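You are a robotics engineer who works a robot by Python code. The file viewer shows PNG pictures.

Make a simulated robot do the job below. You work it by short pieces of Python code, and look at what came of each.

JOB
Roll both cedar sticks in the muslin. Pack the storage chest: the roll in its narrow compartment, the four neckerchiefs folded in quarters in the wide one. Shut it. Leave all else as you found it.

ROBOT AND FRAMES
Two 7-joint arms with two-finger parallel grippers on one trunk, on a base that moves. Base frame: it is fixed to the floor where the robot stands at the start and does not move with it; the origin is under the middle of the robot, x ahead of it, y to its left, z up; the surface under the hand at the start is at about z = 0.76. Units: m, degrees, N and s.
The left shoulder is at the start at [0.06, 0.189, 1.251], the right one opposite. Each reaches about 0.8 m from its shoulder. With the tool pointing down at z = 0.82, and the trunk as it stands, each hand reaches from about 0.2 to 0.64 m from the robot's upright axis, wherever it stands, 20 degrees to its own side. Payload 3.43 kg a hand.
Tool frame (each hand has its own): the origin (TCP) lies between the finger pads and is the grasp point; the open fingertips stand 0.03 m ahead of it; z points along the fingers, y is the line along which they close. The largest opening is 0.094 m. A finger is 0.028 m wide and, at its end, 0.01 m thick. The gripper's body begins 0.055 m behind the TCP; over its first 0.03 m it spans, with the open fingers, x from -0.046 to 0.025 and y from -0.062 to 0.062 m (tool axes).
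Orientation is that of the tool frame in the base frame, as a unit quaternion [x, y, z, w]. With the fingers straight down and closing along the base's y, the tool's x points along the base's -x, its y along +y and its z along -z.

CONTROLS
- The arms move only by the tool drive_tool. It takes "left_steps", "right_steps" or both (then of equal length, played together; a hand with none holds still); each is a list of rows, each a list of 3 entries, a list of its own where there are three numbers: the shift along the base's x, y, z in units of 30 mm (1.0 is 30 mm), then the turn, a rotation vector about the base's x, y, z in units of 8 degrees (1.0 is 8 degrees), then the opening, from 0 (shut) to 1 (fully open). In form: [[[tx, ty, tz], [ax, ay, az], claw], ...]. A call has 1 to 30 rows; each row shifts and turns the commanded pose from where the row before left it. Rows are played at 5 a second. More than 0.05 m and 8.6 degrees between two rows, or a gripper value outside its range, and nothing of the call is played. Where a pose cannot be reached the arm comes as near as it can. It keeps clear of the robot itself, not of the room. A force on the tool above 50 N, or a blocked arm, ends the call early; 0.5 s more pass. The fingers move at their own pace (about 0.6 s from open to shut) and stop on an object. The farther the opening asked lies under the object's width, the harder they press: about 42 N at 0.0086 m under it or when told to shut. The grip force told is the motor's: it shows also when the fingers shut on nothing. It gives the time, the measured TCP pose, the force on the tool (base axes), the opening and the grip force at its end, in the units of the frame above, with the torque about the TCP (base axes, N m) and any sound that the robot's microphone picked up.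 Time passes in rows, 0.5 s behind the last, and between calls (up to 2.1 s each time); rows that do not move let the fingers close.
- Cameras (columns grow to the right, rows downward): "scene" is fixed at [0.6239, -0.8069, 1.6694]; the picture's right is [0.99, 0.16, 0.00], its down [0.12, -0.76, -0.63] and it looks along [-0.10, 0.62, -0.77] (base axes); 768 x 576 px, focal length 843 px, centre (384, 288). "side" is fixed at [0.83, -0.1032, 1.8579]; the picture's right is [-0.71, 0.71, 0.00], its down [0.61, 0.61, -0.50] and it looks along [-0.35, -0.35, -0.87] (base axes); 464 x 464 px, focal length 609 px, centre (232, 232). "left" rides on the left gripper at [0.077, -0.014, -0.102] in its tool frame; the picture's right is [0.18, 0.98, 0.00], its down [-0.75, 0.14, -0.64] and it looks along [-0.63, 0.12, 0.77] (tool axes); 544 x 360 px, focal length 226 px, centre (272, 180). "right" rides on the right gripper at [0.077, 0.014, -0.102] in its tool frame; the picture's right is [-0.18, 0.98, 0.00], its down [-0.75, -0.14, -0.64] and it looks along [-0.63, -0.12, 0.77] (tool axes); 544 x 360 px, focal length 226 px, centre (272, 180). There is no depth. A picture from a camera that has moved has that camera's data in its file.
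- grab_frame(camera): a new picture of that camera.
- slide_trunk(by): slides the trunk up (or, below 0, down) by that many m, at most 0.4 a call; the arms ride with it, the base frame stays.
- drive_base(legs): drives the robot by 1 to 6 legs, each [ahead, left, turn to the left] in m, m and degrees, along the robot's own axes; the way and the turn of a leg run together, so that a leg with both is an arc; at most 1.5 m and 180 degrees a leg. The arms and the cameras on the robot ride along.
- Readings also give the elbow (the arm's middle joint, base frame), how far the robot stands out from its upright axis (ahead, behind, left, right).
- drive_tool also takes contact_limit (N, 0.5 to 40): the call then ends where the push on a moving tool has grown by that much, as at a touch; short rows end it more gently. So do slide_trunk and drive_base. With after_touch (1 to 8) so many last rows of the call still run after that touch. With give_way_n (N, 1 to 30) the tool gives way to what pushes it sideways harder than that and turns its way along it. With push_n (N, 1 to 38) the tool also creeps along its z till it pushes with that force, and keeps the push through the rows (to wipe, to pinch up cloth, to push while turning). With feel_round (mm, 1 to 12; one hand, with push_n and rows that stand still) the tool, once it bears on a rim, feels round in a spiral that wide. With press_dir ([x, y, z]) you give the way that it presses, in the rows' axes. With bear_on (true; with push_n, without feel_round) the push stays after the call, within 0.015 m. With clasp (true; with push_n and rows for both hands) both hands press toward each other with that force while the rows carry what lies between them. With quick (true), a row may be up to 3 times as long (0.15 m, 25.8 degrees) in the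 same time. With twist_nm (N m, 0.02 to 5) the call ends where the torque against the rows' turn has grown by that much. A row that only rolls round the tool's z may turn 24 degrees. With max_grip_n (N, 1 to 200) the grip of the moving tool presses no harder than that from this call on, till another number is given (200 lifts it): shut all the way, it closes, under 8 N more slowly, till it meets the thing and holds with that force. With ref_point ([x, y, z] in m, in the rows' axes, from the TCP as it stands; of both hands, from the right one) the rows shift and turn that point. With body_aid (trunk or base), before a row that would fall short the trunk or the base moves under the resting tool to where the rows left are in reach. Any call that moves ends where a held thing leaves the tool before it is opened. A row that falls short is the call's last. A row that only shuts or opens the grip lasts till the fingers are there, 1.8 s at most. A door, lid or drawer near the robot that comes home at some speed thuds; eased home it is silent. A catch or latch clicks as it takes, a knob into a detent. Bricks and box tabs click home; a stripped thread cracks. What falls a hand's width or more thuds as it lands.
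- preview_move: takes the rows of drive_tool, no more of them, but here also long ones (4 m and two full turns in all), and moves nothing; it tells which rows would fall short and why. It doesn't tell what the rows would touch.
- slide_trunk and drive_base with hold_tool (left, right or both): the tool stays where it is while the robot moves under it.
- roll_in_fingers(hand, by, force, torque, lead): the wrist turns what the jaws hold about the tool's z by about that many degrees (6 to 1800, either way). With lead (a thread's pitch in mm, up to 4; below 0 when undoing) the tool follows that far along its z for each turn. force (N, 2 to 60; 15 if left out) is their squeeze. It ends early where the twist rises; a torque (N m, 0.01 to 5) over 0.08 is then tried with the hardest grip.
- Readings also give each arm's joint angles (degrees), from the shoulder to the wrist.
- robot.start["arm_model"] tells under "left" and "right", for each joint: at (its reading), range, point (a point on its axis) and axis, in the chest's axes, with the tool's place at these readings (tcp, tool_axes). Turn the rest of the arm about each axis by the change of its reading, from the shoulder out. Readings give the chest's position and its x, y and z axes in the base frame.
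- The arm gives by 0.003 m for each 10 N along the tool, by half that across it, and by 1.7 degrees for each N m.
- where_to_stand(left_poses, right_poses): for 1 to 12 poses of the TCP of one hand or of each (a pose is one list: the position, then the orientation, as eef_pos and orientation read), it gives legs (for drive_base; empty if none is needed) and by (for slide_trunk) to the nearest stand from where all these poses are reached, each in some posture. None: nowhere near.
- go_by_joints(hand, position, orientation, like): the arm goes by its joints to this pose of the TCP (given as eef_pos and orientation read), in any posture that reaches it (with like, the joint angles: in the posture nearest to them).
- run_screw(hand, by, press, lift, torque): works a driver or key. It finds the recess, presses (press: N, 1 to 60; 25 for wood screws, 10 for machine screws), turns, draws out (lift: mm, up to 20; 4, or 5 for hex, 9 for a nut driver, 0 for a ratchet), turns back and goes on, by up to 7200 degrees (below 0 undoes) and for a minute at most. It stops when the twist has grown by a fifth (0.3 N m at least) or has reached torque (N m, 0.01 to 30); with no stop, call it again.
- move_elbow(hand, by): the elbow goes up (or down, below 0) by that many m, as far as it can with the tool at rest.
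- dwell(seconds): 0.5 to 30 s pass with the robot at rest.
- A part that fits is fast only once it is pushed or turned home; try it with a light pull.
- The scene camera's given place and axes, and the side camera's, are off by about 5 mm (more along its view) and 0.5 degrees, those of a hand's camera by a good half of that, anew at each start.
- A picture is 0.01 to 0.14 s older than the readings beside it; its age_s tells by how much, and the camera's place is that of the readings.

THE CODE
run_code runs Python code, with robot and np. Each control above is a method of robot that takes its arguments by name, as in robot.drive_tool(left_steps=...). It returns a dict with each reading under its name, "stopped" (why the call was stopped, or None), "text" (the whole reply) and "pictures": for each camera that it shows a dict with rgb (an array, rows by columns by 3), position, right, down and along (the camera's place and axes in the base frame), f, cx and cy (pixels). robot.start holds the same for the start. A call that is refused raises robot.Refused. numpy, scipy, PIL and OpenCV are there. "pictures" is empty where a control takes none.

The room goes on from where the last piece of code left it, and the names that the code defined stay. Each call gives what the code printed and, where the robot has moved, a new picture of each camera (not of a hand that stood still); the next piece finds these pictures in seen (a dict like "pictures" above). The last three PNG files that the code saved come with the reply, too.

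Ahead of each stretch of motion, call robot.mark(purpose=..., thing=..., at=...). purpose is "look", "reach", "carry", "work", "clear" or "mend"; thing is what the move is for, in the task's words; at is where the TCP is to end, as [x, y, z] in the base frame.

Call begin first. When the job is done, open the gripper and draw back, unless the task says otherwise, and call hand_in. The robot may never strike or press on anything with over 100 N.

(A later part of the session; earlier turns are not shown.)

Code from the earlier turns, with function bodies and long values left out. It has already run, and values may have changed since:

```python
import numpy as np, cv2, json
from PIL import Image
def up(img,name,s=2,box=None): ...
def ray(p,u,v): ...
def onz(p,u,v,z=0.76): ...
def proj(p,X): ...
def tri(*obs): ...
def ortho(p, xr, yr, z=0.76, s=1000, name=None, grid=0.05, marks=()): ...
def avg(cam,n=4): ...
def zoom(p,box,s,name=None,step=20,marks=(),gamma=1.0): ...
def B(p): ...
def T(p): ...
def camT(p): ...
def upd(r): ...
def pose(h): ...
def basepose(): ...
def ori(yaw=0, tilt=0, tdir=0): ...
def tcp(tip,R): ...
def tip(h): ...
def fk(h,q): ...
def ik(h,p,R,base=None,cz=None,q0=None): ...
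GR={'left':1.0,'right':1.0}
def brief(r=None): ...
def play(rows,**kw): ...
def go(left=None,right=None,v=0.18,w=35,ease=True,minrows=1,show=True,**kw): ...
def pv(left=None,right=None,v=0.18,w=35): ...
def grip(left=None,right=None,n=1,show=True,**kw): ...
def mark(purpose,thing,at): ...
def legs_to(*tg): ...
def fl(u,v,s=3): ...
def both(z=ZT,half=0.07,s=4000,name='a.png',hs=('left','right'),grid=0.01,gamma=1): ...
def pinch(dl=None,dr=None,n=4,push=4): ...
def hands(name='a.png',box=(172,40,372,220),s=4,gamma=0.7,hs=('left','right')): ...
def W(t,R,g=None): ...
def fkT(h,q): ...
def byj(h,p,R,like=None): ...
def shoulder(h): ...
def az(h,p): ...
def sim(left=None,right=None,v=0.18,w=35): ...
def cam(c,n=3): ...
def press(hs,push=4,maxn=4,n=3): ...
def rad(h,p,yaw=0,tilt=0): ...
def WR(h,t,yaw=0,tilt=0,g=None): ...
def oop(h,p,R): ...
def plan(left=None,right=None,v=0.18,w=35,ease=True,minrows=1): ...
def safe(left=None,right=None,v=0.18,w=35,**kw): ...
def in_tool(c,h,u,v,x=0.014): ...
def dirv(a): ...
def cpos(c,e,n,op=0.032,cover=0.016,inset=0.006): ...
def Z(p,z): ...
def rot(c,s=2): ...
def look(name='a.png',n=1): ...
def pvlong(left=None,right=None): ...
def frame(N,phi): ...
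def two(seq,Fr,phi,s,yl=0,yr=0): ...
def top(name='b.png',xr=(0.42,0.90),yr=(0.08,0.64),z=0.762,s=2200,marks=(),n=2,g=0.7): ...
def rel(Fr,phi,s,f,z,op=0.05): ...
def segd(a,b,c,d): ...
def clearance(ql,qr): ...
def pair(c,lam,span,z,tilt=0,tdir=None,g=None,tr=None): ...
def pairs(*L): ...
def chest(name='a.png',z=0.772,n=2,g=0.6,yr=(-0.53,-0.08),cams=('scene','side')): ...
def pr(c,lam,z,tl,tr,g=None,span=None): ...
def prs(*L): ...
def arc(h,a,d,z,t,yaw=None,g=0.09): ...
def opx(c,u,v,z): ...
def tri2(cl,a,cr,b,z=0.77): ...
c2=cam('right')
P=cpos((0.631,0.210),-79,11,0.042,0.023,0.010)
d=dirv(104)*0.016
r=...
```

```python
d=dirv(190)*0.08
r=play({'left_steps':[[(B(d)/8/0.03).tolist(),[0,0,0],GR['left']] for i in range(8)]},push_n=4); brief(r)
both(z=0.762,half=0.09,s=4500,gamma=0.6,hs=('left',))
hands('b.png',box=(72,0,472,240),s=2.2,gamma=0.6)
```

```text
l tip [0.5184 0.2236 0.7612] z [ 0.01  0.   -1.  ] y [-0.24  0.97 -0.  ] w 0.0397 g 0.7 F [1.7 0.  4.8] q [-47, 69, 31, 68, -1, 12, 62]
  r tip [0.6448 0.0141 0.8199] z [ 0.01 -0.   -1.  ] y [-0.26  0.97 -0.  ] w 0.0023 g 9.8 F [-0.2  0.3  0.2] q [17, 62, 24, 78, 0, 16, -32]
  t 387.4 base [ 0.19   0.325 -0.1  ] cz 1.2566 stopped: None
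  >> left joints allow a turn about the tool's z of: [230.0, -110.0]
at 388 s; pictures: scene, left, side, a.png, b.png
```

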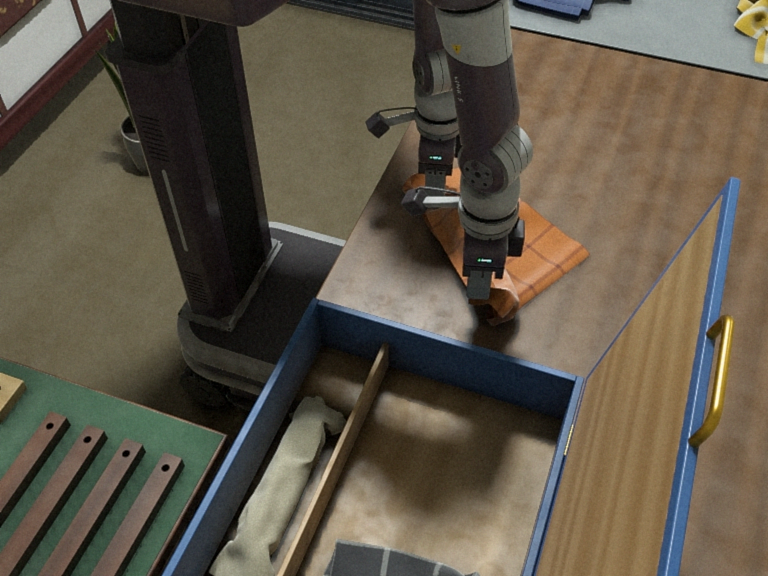

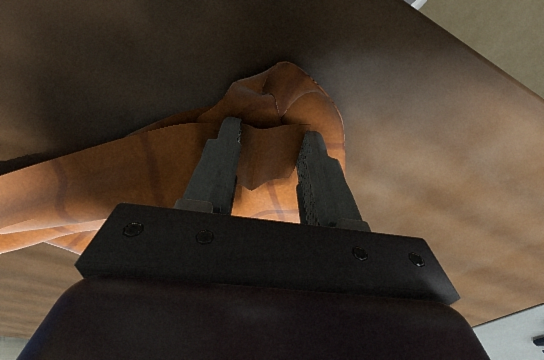

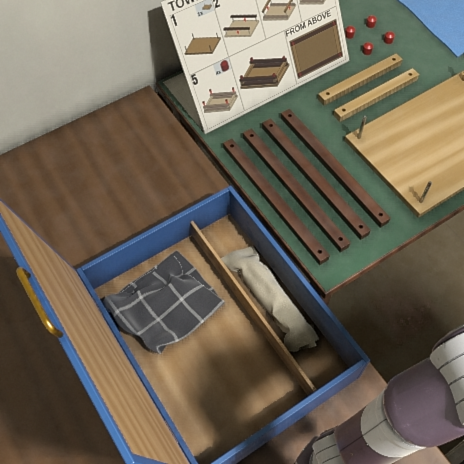

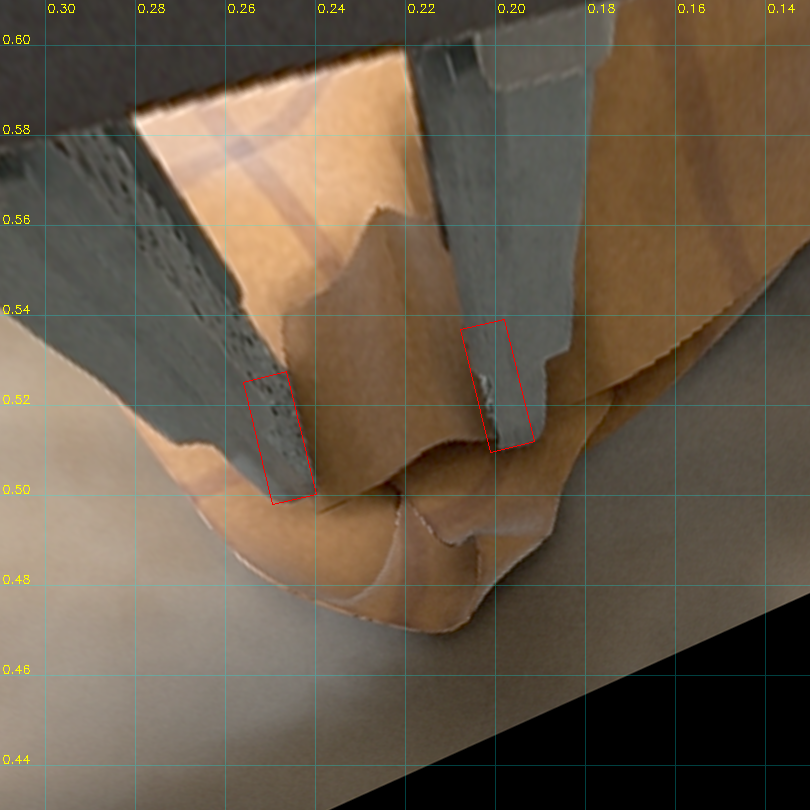

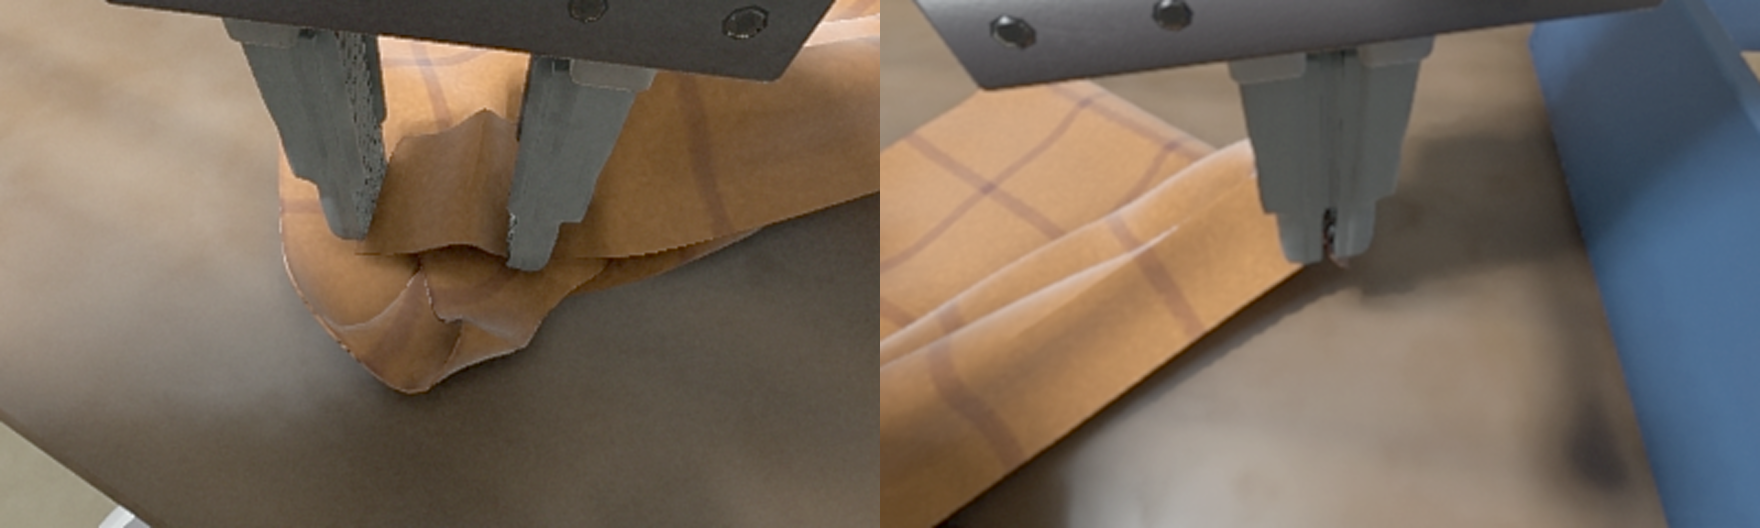

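```python
cs=cam('scene'); print(onz(cs,589,253,0.762),onz(cs,522,197,0.762))
mark('mend','orange neckerchief',[0.76,0.13,0.90])
wl=[WR('left',[0.5185,0.224,0.80],14,0,0.042),WR('left',[0.54,0.26,0.86],22,0,0.05),WR('left',[0.60,0.31,0.88],40,0,0.055)]
wr=[WR('right',[0.64,0.012,0.80],15,0,0.04),WR('right',[0.66,0.03,0.87],22,0,0.05),WR('right',[0.745,0.11,0.88],40,4,0.055)]
safe(wl,wr,v=[0.06,0.15,0.2],w=40)
ims=[]
for h in ('left','right'):
    c=cam(h); c['rgb']=(255*(c['rgb']/255.)**0.7).astype(np.uint8)
    ims.append(ortho(c,(0.45,0.85),(0.0,0.42),z=0.761,s=2000,grid=0.05))
Image.fromarray(np.hstack(ims)).save('a.png')
top(xr=(0.42,0.90),yr=(-0.08,0.52),s=1500);
```

```text
[0.7636 0.1845 0.762 ] [0.6448 0.2621 0.762 ]
  l tip [0.5988 0.3109 0.8789] z [-0.01 -0.   -1.  ] y [-0.65  0.76  0.  ] w 0.0556 g 0.1 F [-0.  -0.4 -0.4] q [-30, 48, 31, 82, 1, 19, 69]
  r tip [0.7448 0.1101 0.88  ] z [ 0.07 -0.01 -1.  ] y [-0.64  0.77 -0.05] w 0.0552 g 0.2 F [-0.1  0.3  0.1] q [3, 62, 17, 68, -1, 28, -42]
  t 390.2 base [ 0.19   0.325 -0.1  ] cz 1.2566 stopped: None
  >> left joints allow a turn about the tool's z of: [240.0, -100.0] | right joints allow a turn about the tool's z of: [210.0, -130.0]
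at 390 s; pictures: scene, right, left, side, a.png, b.png
```

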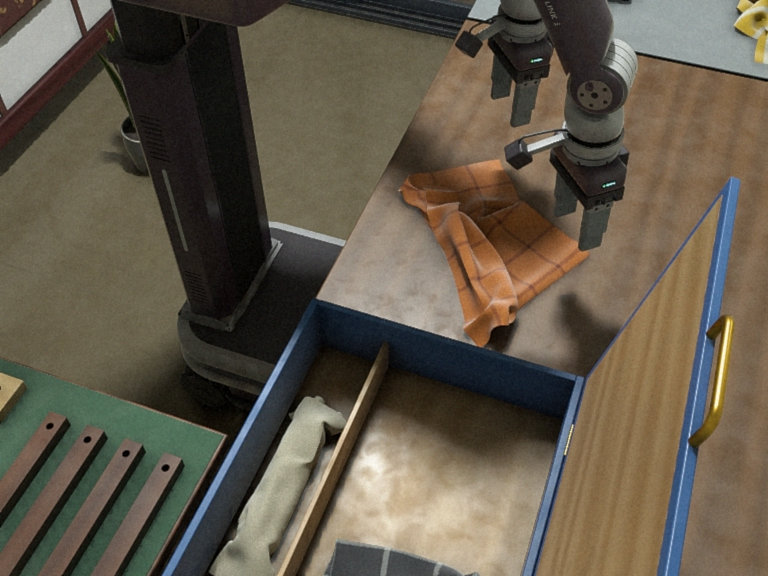

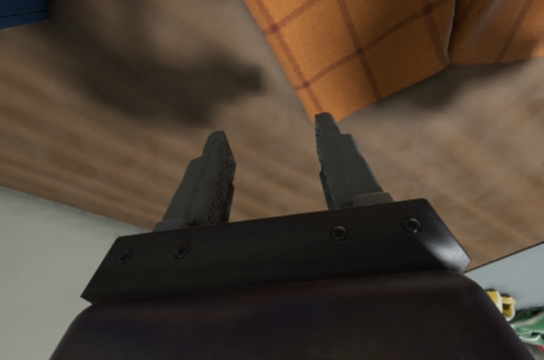

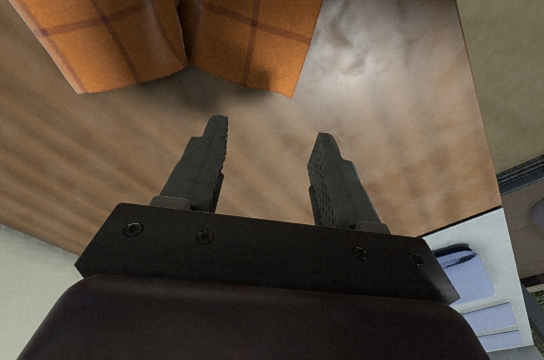

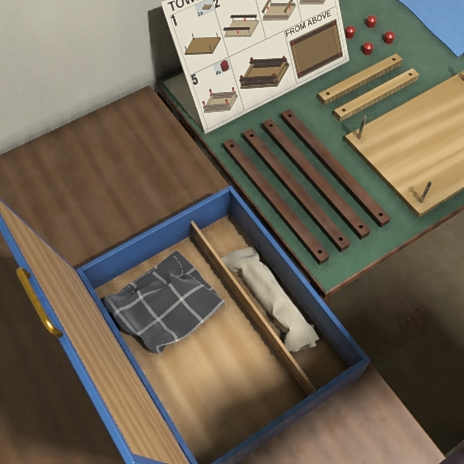

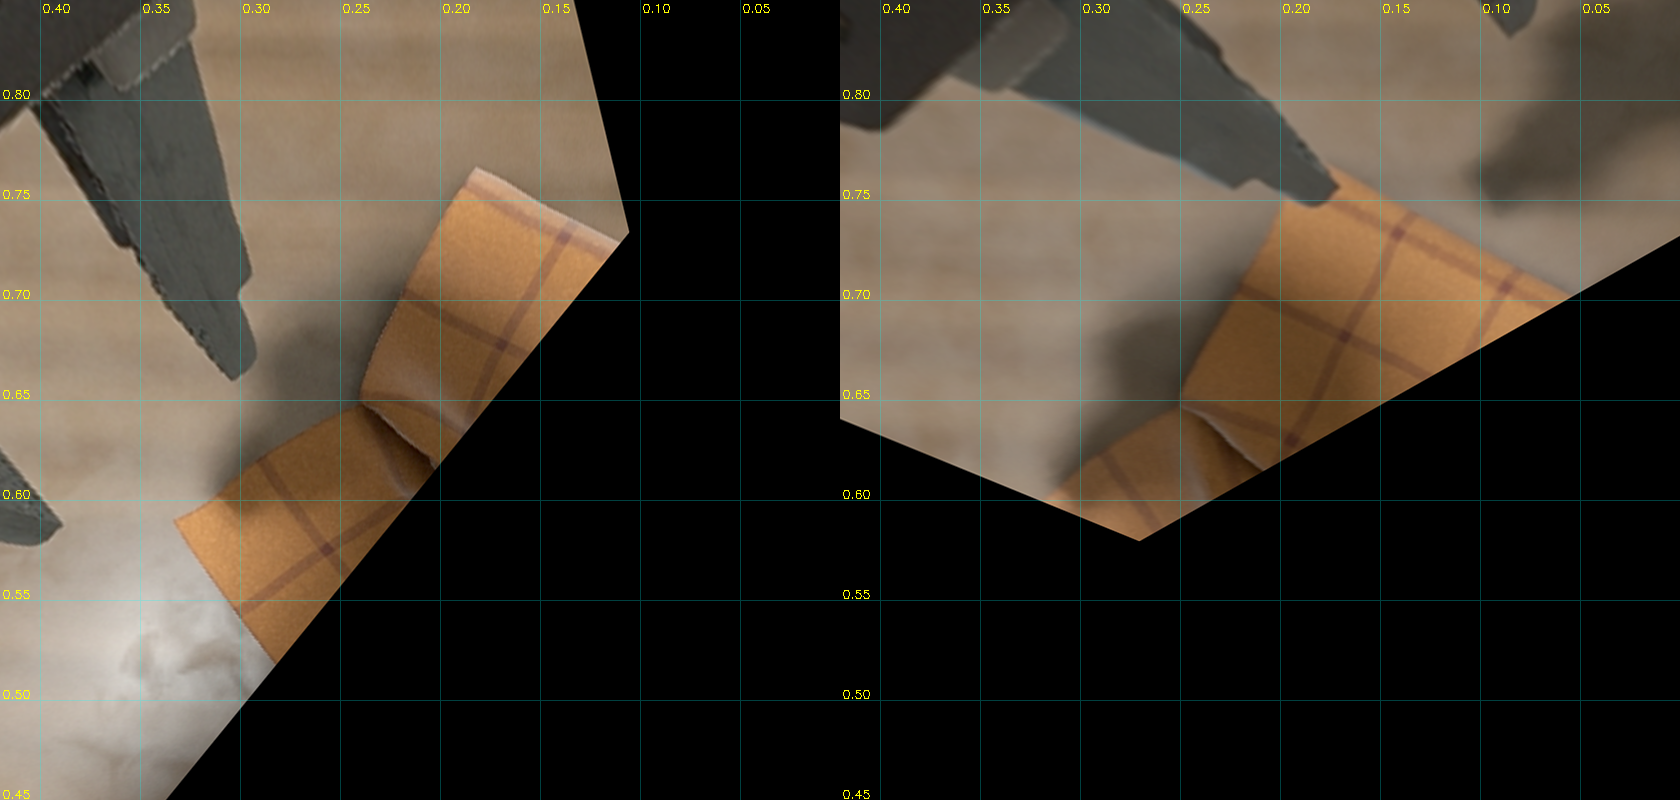

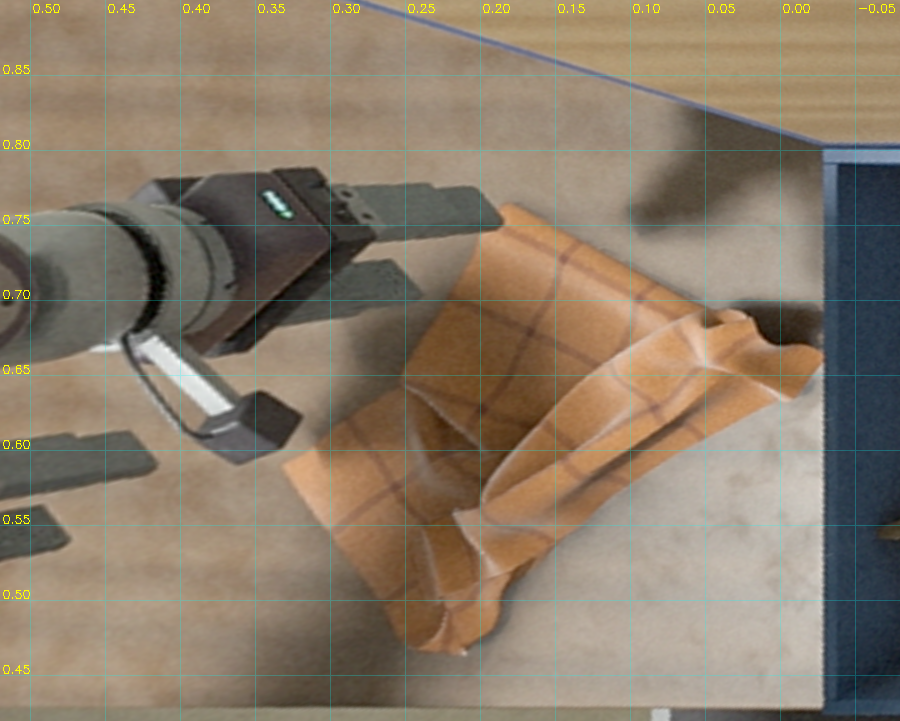

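```python
PL=cpos((0.590,0.333),-56,214,0.042,0.023,0.010); PR=cpos((0.767,0.181),151,241,0.042,0.023,0.019)
mark('reach','orange neckerchief',Z(PL,0.79))
safe([WR('left',Z(PL,0.80),34,0,0.042),WR('left',Z(PL,0.764),34,0,0.042)],[WR('right',Z(PR,0.805),61,0,0.042),WR('right',Z(PR,0.769),61,0,0.042)],v=[0.15,0.07],w=40,show=False)
both(z=0.761,half=0.06,s=5000,gamma=0.6,name='c.png')
press(['left','right'],push=9)
r=pinch(np.zeros(3),np.zeros(3),push=9)
mark('mend','orange neckerchief',[0.69,0.226,0.80])
safe([WR('left',[0.603,0.302,0.79],38,0),WR('left',[0.61,0.30,0.81],42,0)],[WR('right',[0.73,0.192,0.81],55,0),WR('right',[0.735,0.192,0.85],47,0)],v=0.1)
hands('b.png',box=(72,0,472,240),s=2.2,gamma=0.6)
```

```text
press [np.float64(10.5), np.float64(9.6)] [np.float64(0.7598), np.float64(0.7647)]
  l tip [0.6002 0.3022 0.7598] z [ 0.  0. -1.] y [-0.56  0.83 -0.  ] w 0.0021 g 17.0 F [-0.3  0.7 10.5] q [-31, 71, 29, 64, 0, 15, 66]
  r tip [0.7293 0.1941 0.7646] z [ 0.01  0.   -1.  ] y [-0.88  0.48 -0.01] w 0.0 g 0.2 F [0.6 0.3 8.9] q [-7, 85, 13, 51, 0, 30, -54]
  t 400.8 base [ 0.19   0.325 -0.1  ] cz 1.2566 stopped: None
  >> left joints allow a turn about the tool's z of: [230.0, -100.0] | right joints allow a turn about the tool's z of: [220.0, -110.0]
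  l tip [0.6101 0.301  0.8065] z [ 0. -0. -1.] y [-0.67  0.74 -0.  ] w 0.0021 g 16.8 F [-0.  -0.5 -0.4] q [-31, 62, 30, 70, 0, 18, 73]
  r tip [0.7337 0.1914 0.8467] z [-0.01  0.   -1.  ] y [-0.73  0.68  0.01] w 0.0 g 0.1 F [ 0.2  0.2 -0.2] q [-7, 69, 16, 62, 0, 33, -40]
  t 402.5 base [ 0.19   0.325 -0.1  ] cz 1.2565 stopped: None
  >> left joints allow a turn about the tool's z of: [240.0, -100.0] | right joints allow a turn about the tool's z of: [210.0, -130.0]
at 402 s; pictures: scene, right, left, side, c.png, b.png
```

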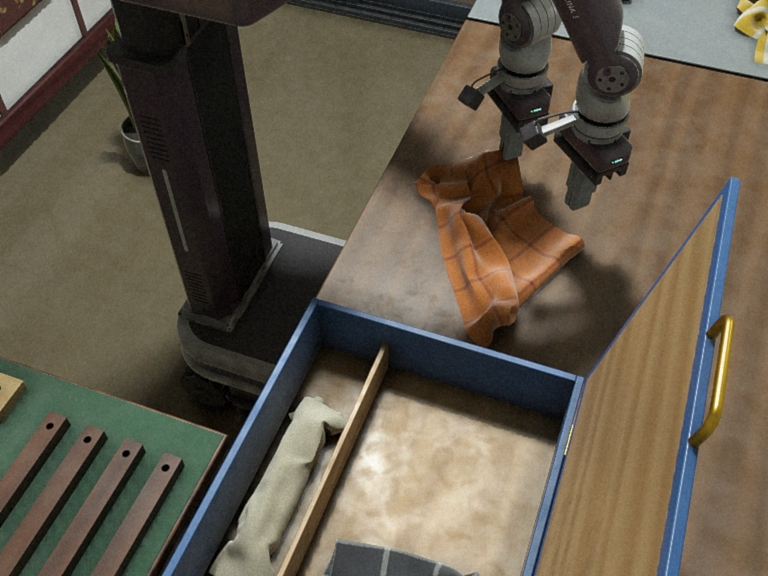

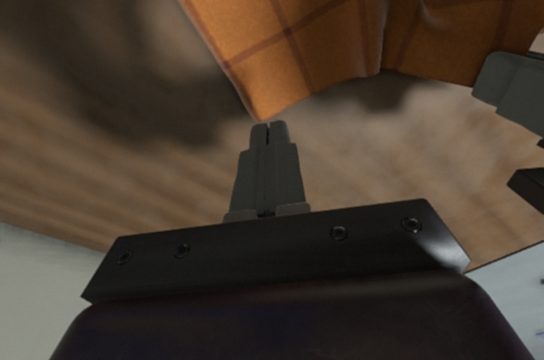

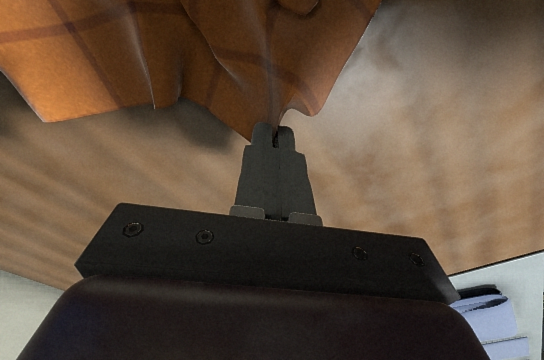

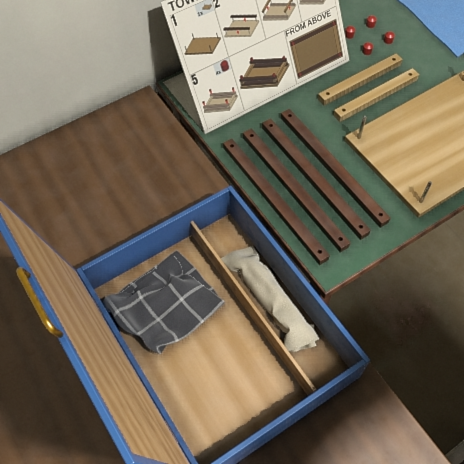

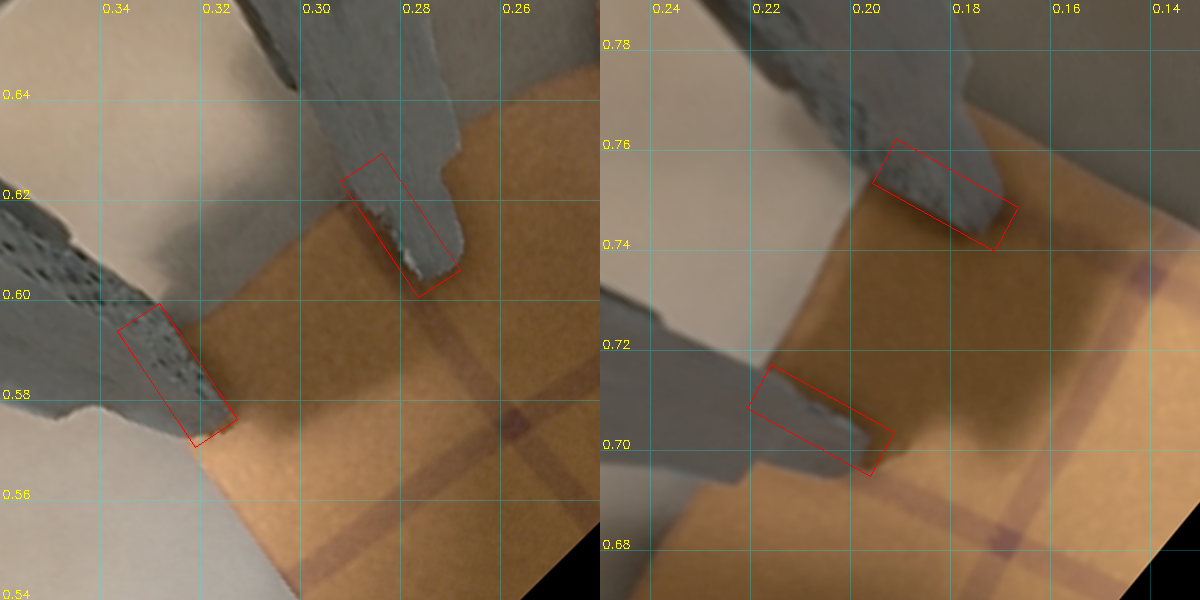

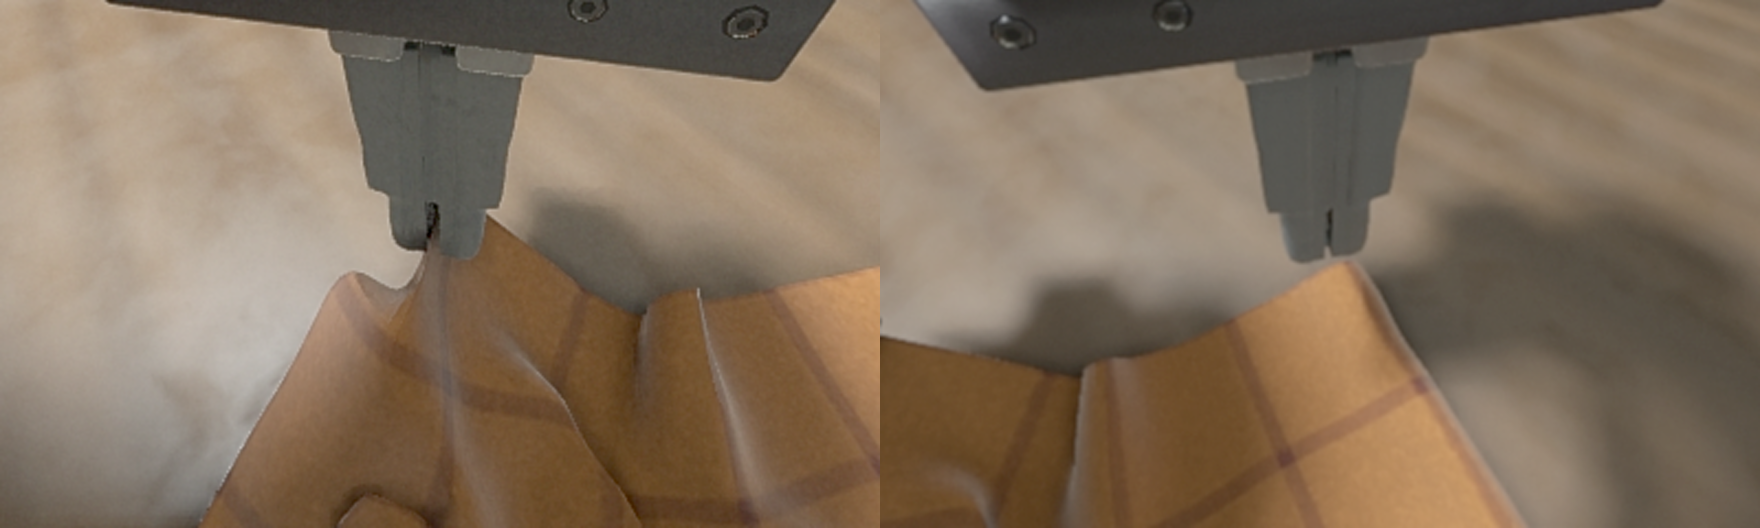

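```python
c=cam('right'); F=onz(c,258,122,0.763); E=onz(c,365,75,0.763); print(F,E,az_:=np.degrees(np.arctan2(*(E-F)[1::-1])))
PR=cpos(F,az_,az_+90,0.04,0.023,0.046); print(PR)
mark('mend','orange neckerchief',Z(PR,0.795))
safe([WR('left',[0.595,0.325,0.80],42,0),WR('left',[0.585,0.34,0.79],42,0)],[WR('right',Z(PR,0.81),az_-90,0,0.04),WR('right',Z(PR,0.785),az_-90,0,0.04)],v=[0.1,0.07],w=40)
both(z=0.761,half=0.08,s=5000,gamma=0.6,name='c.png',hs=('right',))
```

```text
[0.7617 0.196  0.763 ] [0.6678 0.2478 0.763 ] 151.09060146358027
[0.6995 0.22   0.    ]
  l tip [0.5853 0.3392 0.7891] z [ 0. -0. -1.] y [-0.67  0.74 -0.  ] w 0.0021 g 17.0 F [-0.1 -0.4  0. ] q [-28, 60, 35, 75, 0, 10, 70]
  r tip [0.6994 0.2203 0.7851] z [-0.  0. -1.] y [-0.88  0.48  0.  ] w 0.0401 g 0.1 F [0.1 0.3 0.2] q [-11, 75, 19, 61, 0, 25, -50]
  t 404.6 base [ 0.19   0.325 -0.1  ] cz 1.2565 stopped: None
  >> left joints allow a turn about the tool's z of: [240.0, -100.0] | right joints allow a turn about the tool's z of: [220.0, -120.0]
at 405 s; pictures: scene, right, left, side, c.png
```

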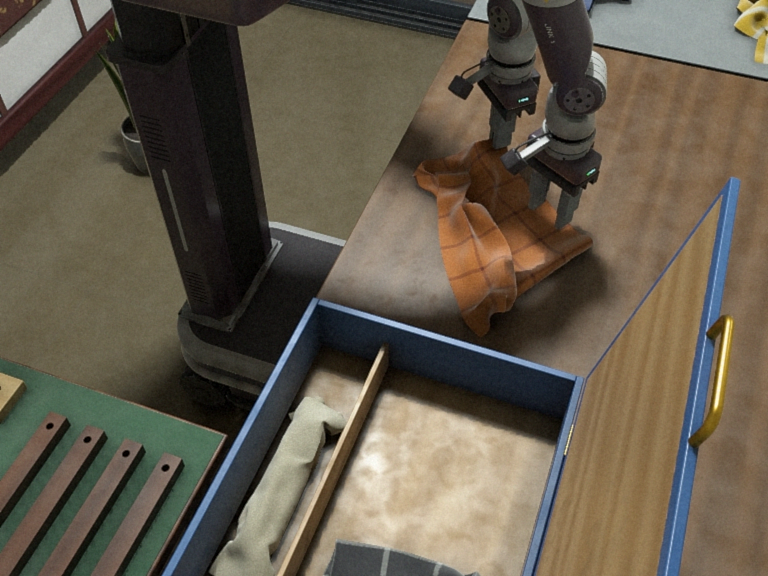

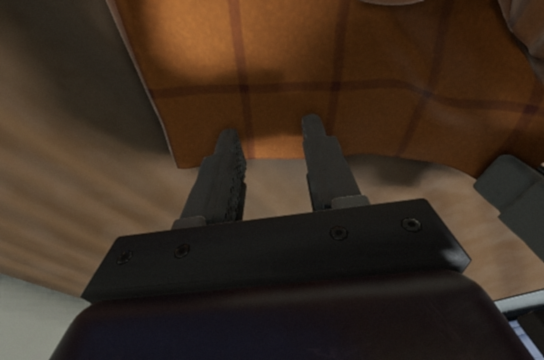

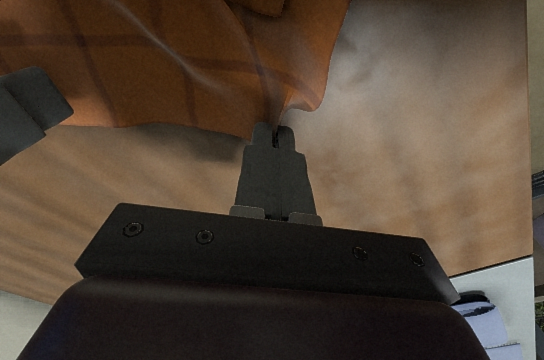

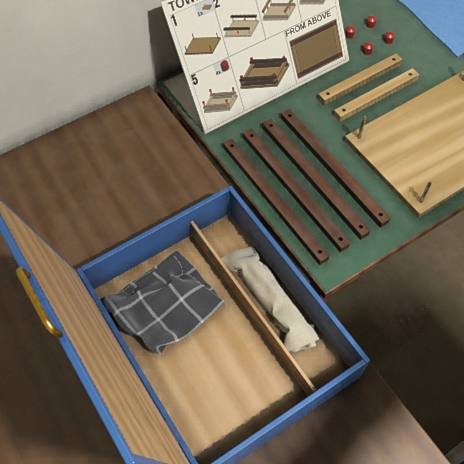

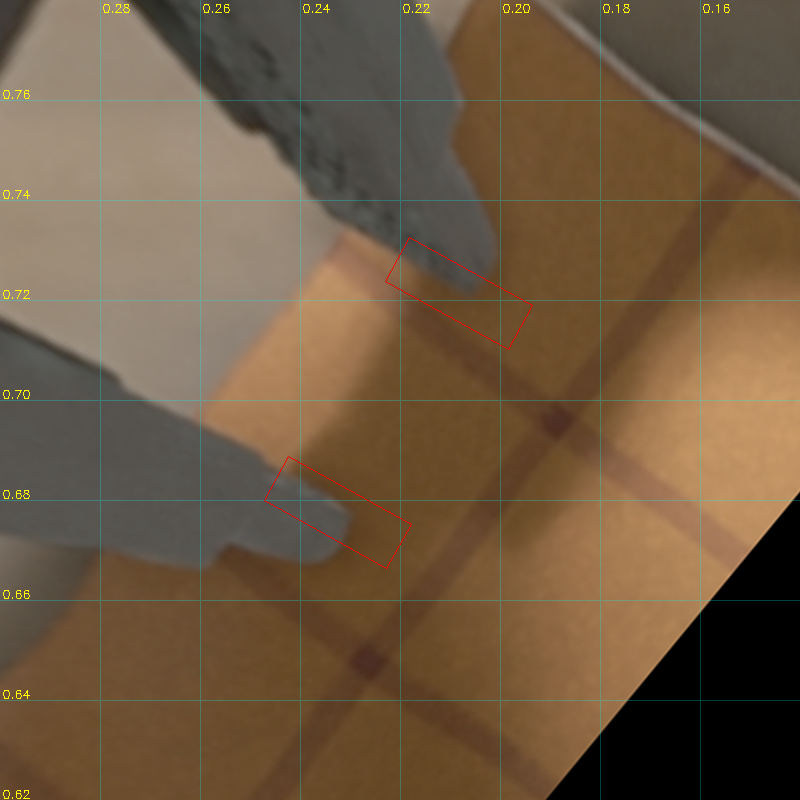

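```python
safe([WR('left',[0.597,0.326,0.775],42,0)],[WR('right',[0.712,0.229,0.769],52,0,0.042)],v=0.05,w=30,show=False)
press(['right'],push=10)
r=pinch(None,np.zeros(3),push=10)
if r['right_width']>0.001:
    safe([WR('left',[0.602,0.322,0.80],42,0),WR('left',[0.612,0.313,0.835],42,0)],[WR('right',[0.716,0.226,0.82],50,0),WR('right',[0.725,0.22,0.87],48,0)],v=0.1)
hands('b.png',box=(72,0,472,240),s=2.2,gamma=0.6)
```

```text
press [np.float64(13.1)] [np.float64(0.7641)]
  l tip [0.5963 0.3262 0.775 ] z [-0.  0. -1.] y [-0.67  0.74  0.  ] w 0.0021 g 16.9 F [-0.1 -0.1  0.1] q [-28, 66, 32, 69, 0, 13, 71]
  r tip [0.7141 0.2288 0.7646] z [ 0.01 -0.   -1.  ] y [-0.79  0.62 -0.01] w 0.0023 g 5.5 F [ 1.  -0.2  9.5] q [-12, 82, 16, 54, -1, 28, -40]
  t 413.0 base [ 0.19   0.325 -0.1  ] cz 1.2567 stopped: None
  >> right joints allow a turn about the tool's z of: [210.0, -130.0]
  l tip [0.613  0.3125 0.8353] z [-0.  0. -1.] y [-0.67  0.74  0.  ] w 0.0021 g 17.0 F [ 0.1 -0.3 -0.2] q [-29, 57, 31, 74, 0, 19, 72]
  r tip [0.7223 0.2194 0.8656] z [-0.01  0.   -1.  ] y [-0.74  0.67  0.01] w 0.0023 g 5.6 F [ 0.2  0.2 -0.1] q [-10, 65, 18, 66, 0, 32, -38]
  t 414.8 base [ 0.19   0.325 -0.1  ] cz 1.2566 stopped: None
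  >> left joints allow a turn about the tool's z of: [240.0, -100.0] | right joints allow a turn about the tool's z of: [210.0, -130.0]
at 415 s; pictures: scene, right, left, side, b.png
```

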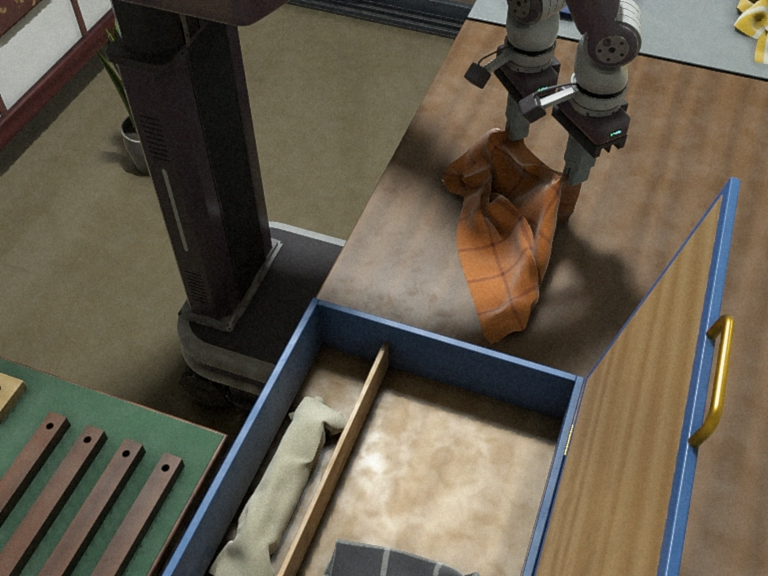

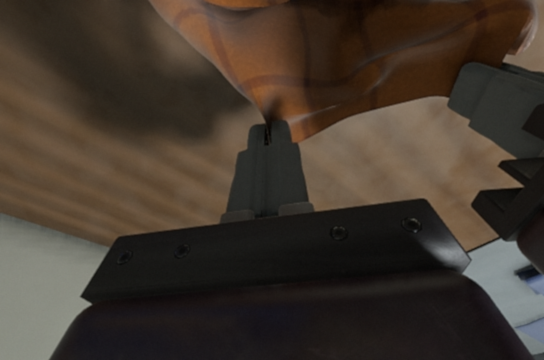

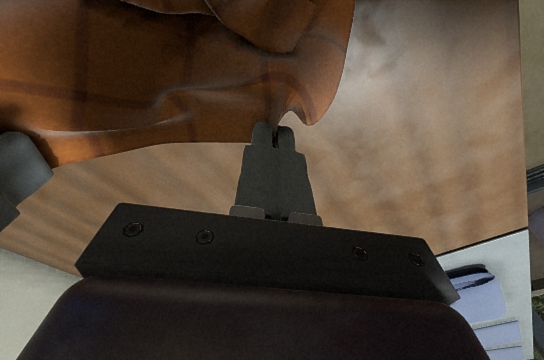

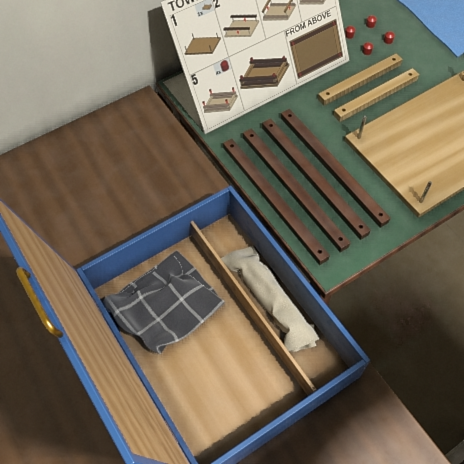

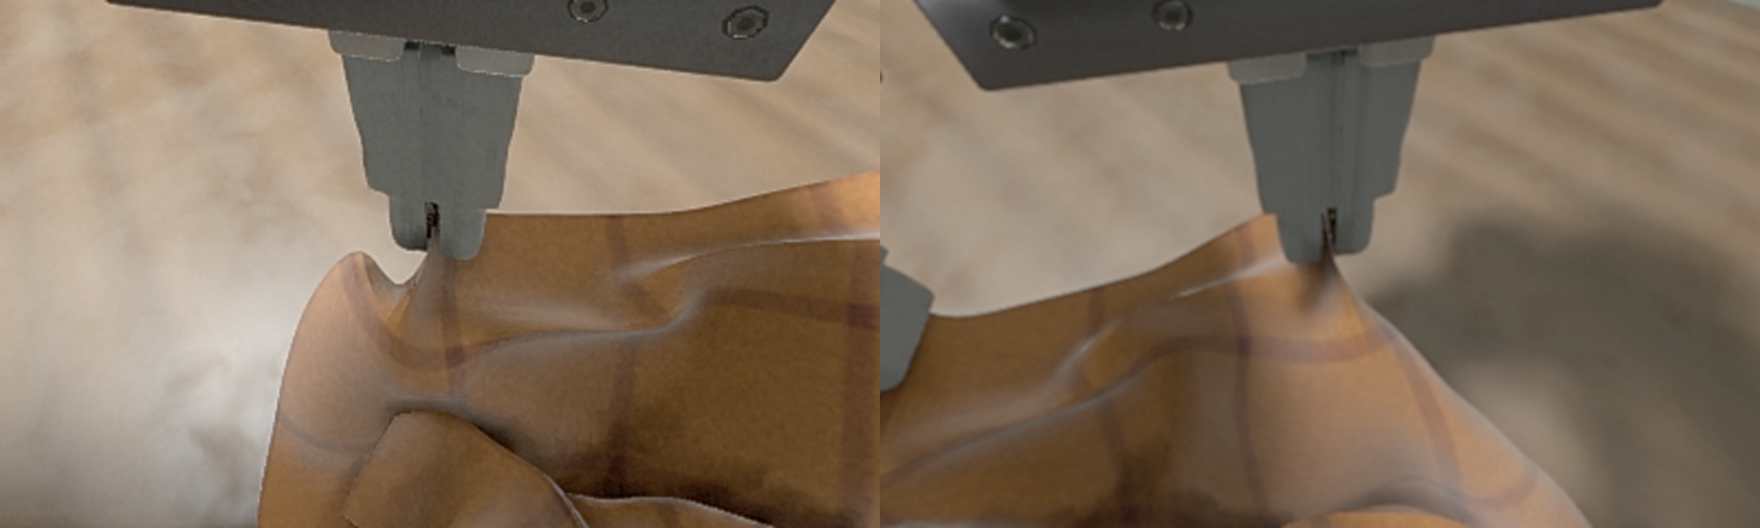

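```python
pts=[(0.724,0.218,0.88),(0.69,0.246,0.865),(0.655,0.275,0.822),(0.64,0.288,0.778)]
wr=[WR('right',p,48,0) for p in pts]
wl=[WR('left',Z(np.array(p)+dirv(140)*0.138,z),44,0) for p,z in zip(pts,(0.85,0.84,0.81,0.785))]
safe(wl,wr,v=0.1,show=False)
q=np.array(pts[-1])-dirv(140)*0.02
safe(None,[WR('right',Z(q,0.778),48,0,0.042),WR('right',Z(q-dirv(140)*0.02,0.82),48,0,0.042),WR('right',Z(q-dirv(140)*0.06,0.83),48,0,0.042)],v=[0.03,0.1,0.1])
both(z=0.761,half=0.10,s=4000,gamma=0.6,name='c.png',hs=('right',))
top(xr=(0.42,0.90),yr=(-0.08,0.52),s=1500);
```

```text
l tip [0.5334 0.3767 0.7853] z [ 0. -0. -1.] y [-0.69  0.72 -0.  ] w 0.0021 g 17.0 F [ 0.1 -0.5  0. ] q [-26, 50, 52, 76, 10, 1, 60]
  r tip [0.7014 0.2362 0.8292] z [-0. -0. -1.] y [-0.75  0.66  0.  ] w 0.0424 g 0.0 F [-0.1  0.2  0.1] q [-13, 67, 20, 66, 0, 27, -36]
  t 420.4 base [ 0.19   0.325 -0.1  ] cz 1.2566 stopped: None
  >> right joints allow a turn about the tool's z of: [200.0, -130.0]
at 420 s; pictures: scene, right, left, side, c.png, b.png
```

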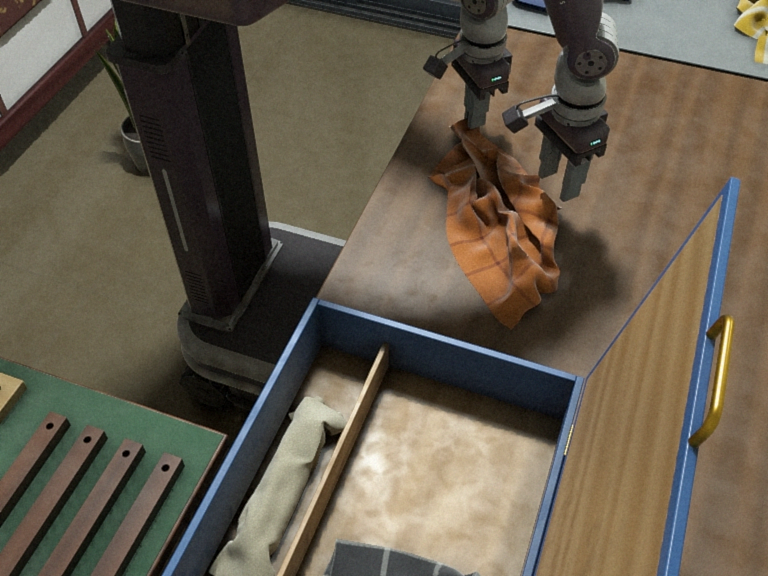

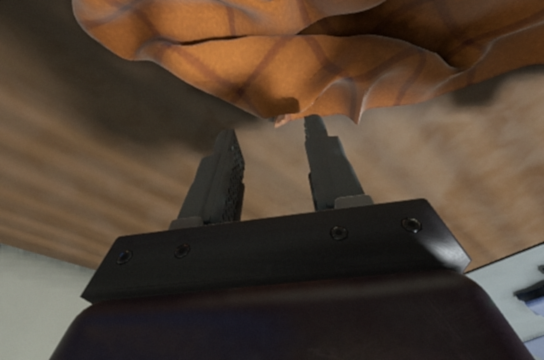

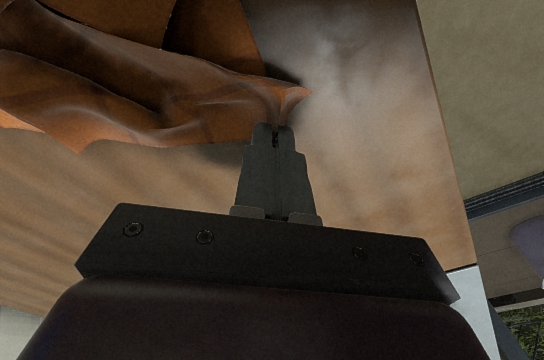

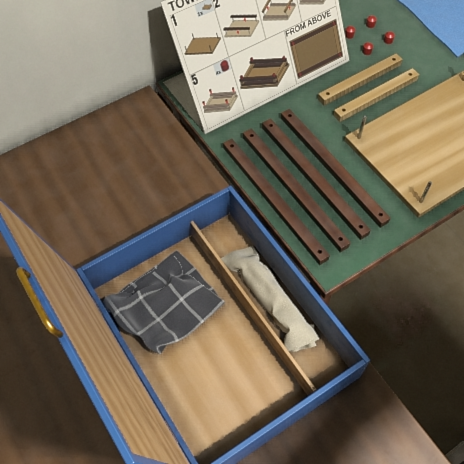

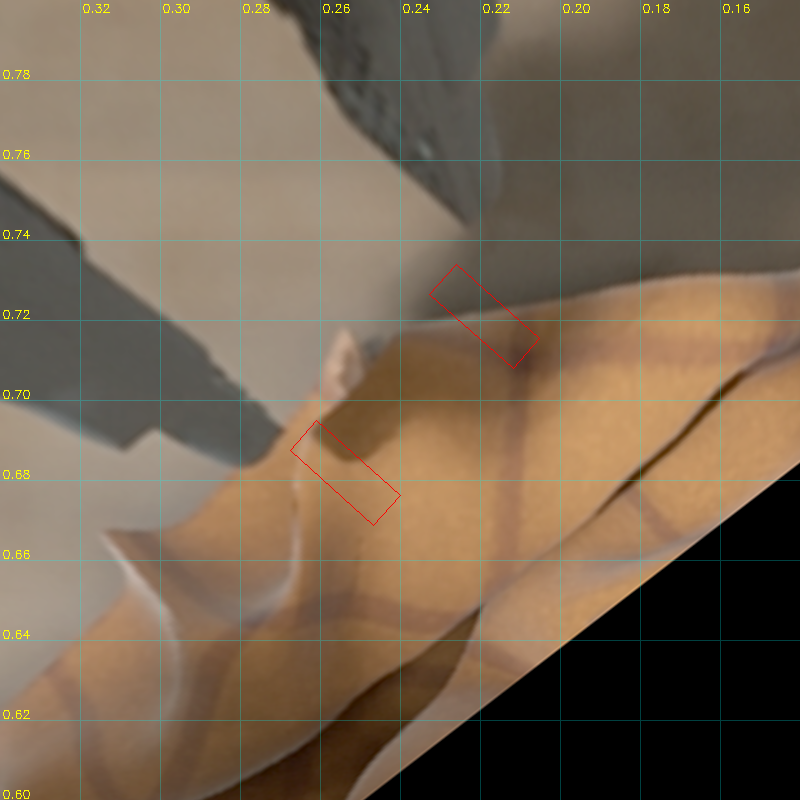

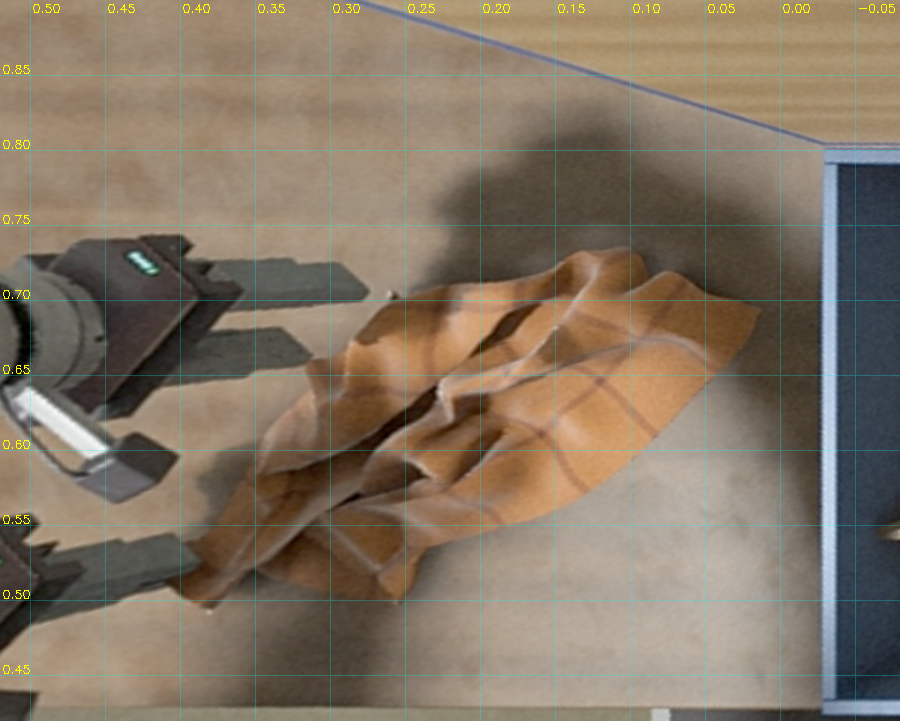

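```python
mark('mend','orange neckerchief',[0.72,0.24,1.29])
wl=[WR('left',[0.58,0.34,0.92],40,3),WR('left',[0.66,0.28,1.10],25,12),WR('left',[0.72,0.25,1.26],10,25)]
wr=[WR('right',[0.70,0.14,0.89],35,5,0.05),WR('right',[0.60,0.10,0.94],15,25,0.06),WR('right',[0.55,0.13,0.98],5,45,0.06)]
sim(wl,wr)
safe(wl,wr,v=0.22,w=40)
robot.dwell(seconds=1.0)
c2=cam('scene',1); zoom(c2,(480,0,720,220),4,gamma=0.6,name='b.png')
look('a.png')
```

```text
left [(1, 6, 68), (0, 13, 68), (0, 20, 65), (0, 27, 61), (0, 34, 56), (0, 40, 51), (0, 45, 44), (0, 49, 39)]
right [(0, 24, -37), (0, 20, -36), (0, 11, -32), (-1, -5, -27), (0, -22, -23), (0, -38, -18), (0, -55, -12), (0, -67, -6)]
Traceback (most recent call last):
  File "code112", line 5, in <module>
    safe(wl,wr,v=0.22,w=40)
    ~~~~^^^^^^^^^^^^^^^^^^^
  File "code34", line 11, in safe
    if 'every row is in reach' not in t: raise RuntimeError('NOT MOVED (%d rows/%d): '%(n,k)+t)
                                         ^^^^^^^^^^^^^^^^^^^^^^^^^^^^^^^^^^^^^^^^^^^^^^^^^^^^^^
RuntimeError: NOT MOVED (13 rows/1): right hand would fall short: row 13 (row 13: the arm would meet the robot's body; short by 0.007 m and 2.0 degrees; the last pose is in reach with the trunk moved by -0.05 m; with body_aid the robot looks for a place from which the rows are in reach)
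at 420 s; pictures: scene, side
```

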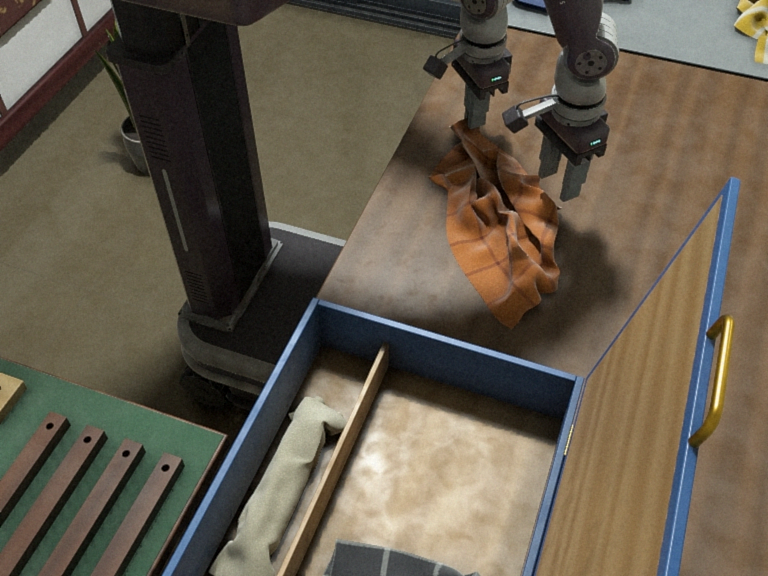

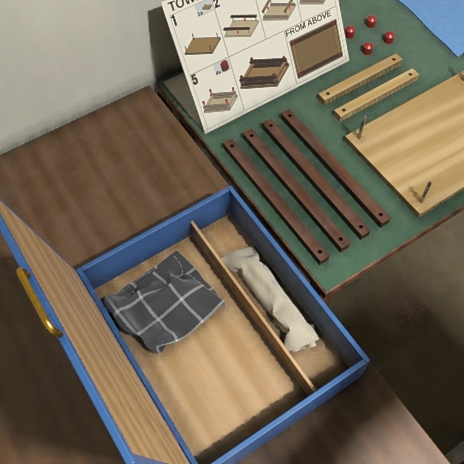

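```python
wl=[WR('left',[0.59,0.34,0.92],40,3),WR('left',[0.69,0.29,1.10],25,14),WR('left',[0.78,0.26,1.26],10,32)]
wr=[WR('right',[0.70,0.13,0.89],35,5,0.05),WR('right',[0.64,0.10,0.94],15,25,0.06),WR('right',[0.62,0.15,0.98],5,42,0.06)]
safe(wl,wr,v=0.22,w=40)
c2=cam('scene',1); zoom(c2,(540,0,768,220),4,gamma=0.6,name='b.png')
look('a.png')
```

```text
l tip [0.7806 0.26   1.2591] z [ 0.48 -0.23 -0.85] y [-0.09  0.95 -0.31] w 0.0021 g 16.5 F [-0.   0.1 -0.7] q [-25, 23, 16, 67, 0, 42, 35]
  r tip [0.6201 0.1502 0.9807] z [ 0.67  0.02 -0.74] y [-0.07  1.   -0.04] w 0.0605 g 0.1 F [-0.   0.1  0.3] q [-3, 22, 47, 120, 1, -52, -3]
  t 423.8 base [ 0.19   0.325 -0.1  ] cz 1.2569 stopped: None
  >> left joints allow a turn about the tool's z of: [200.0, -130.0] | right joints allow a turn about the tool's z of: [170.0, -160.0]
at 425 s; pictures: scene, right, left, side, b.png, a.png
```

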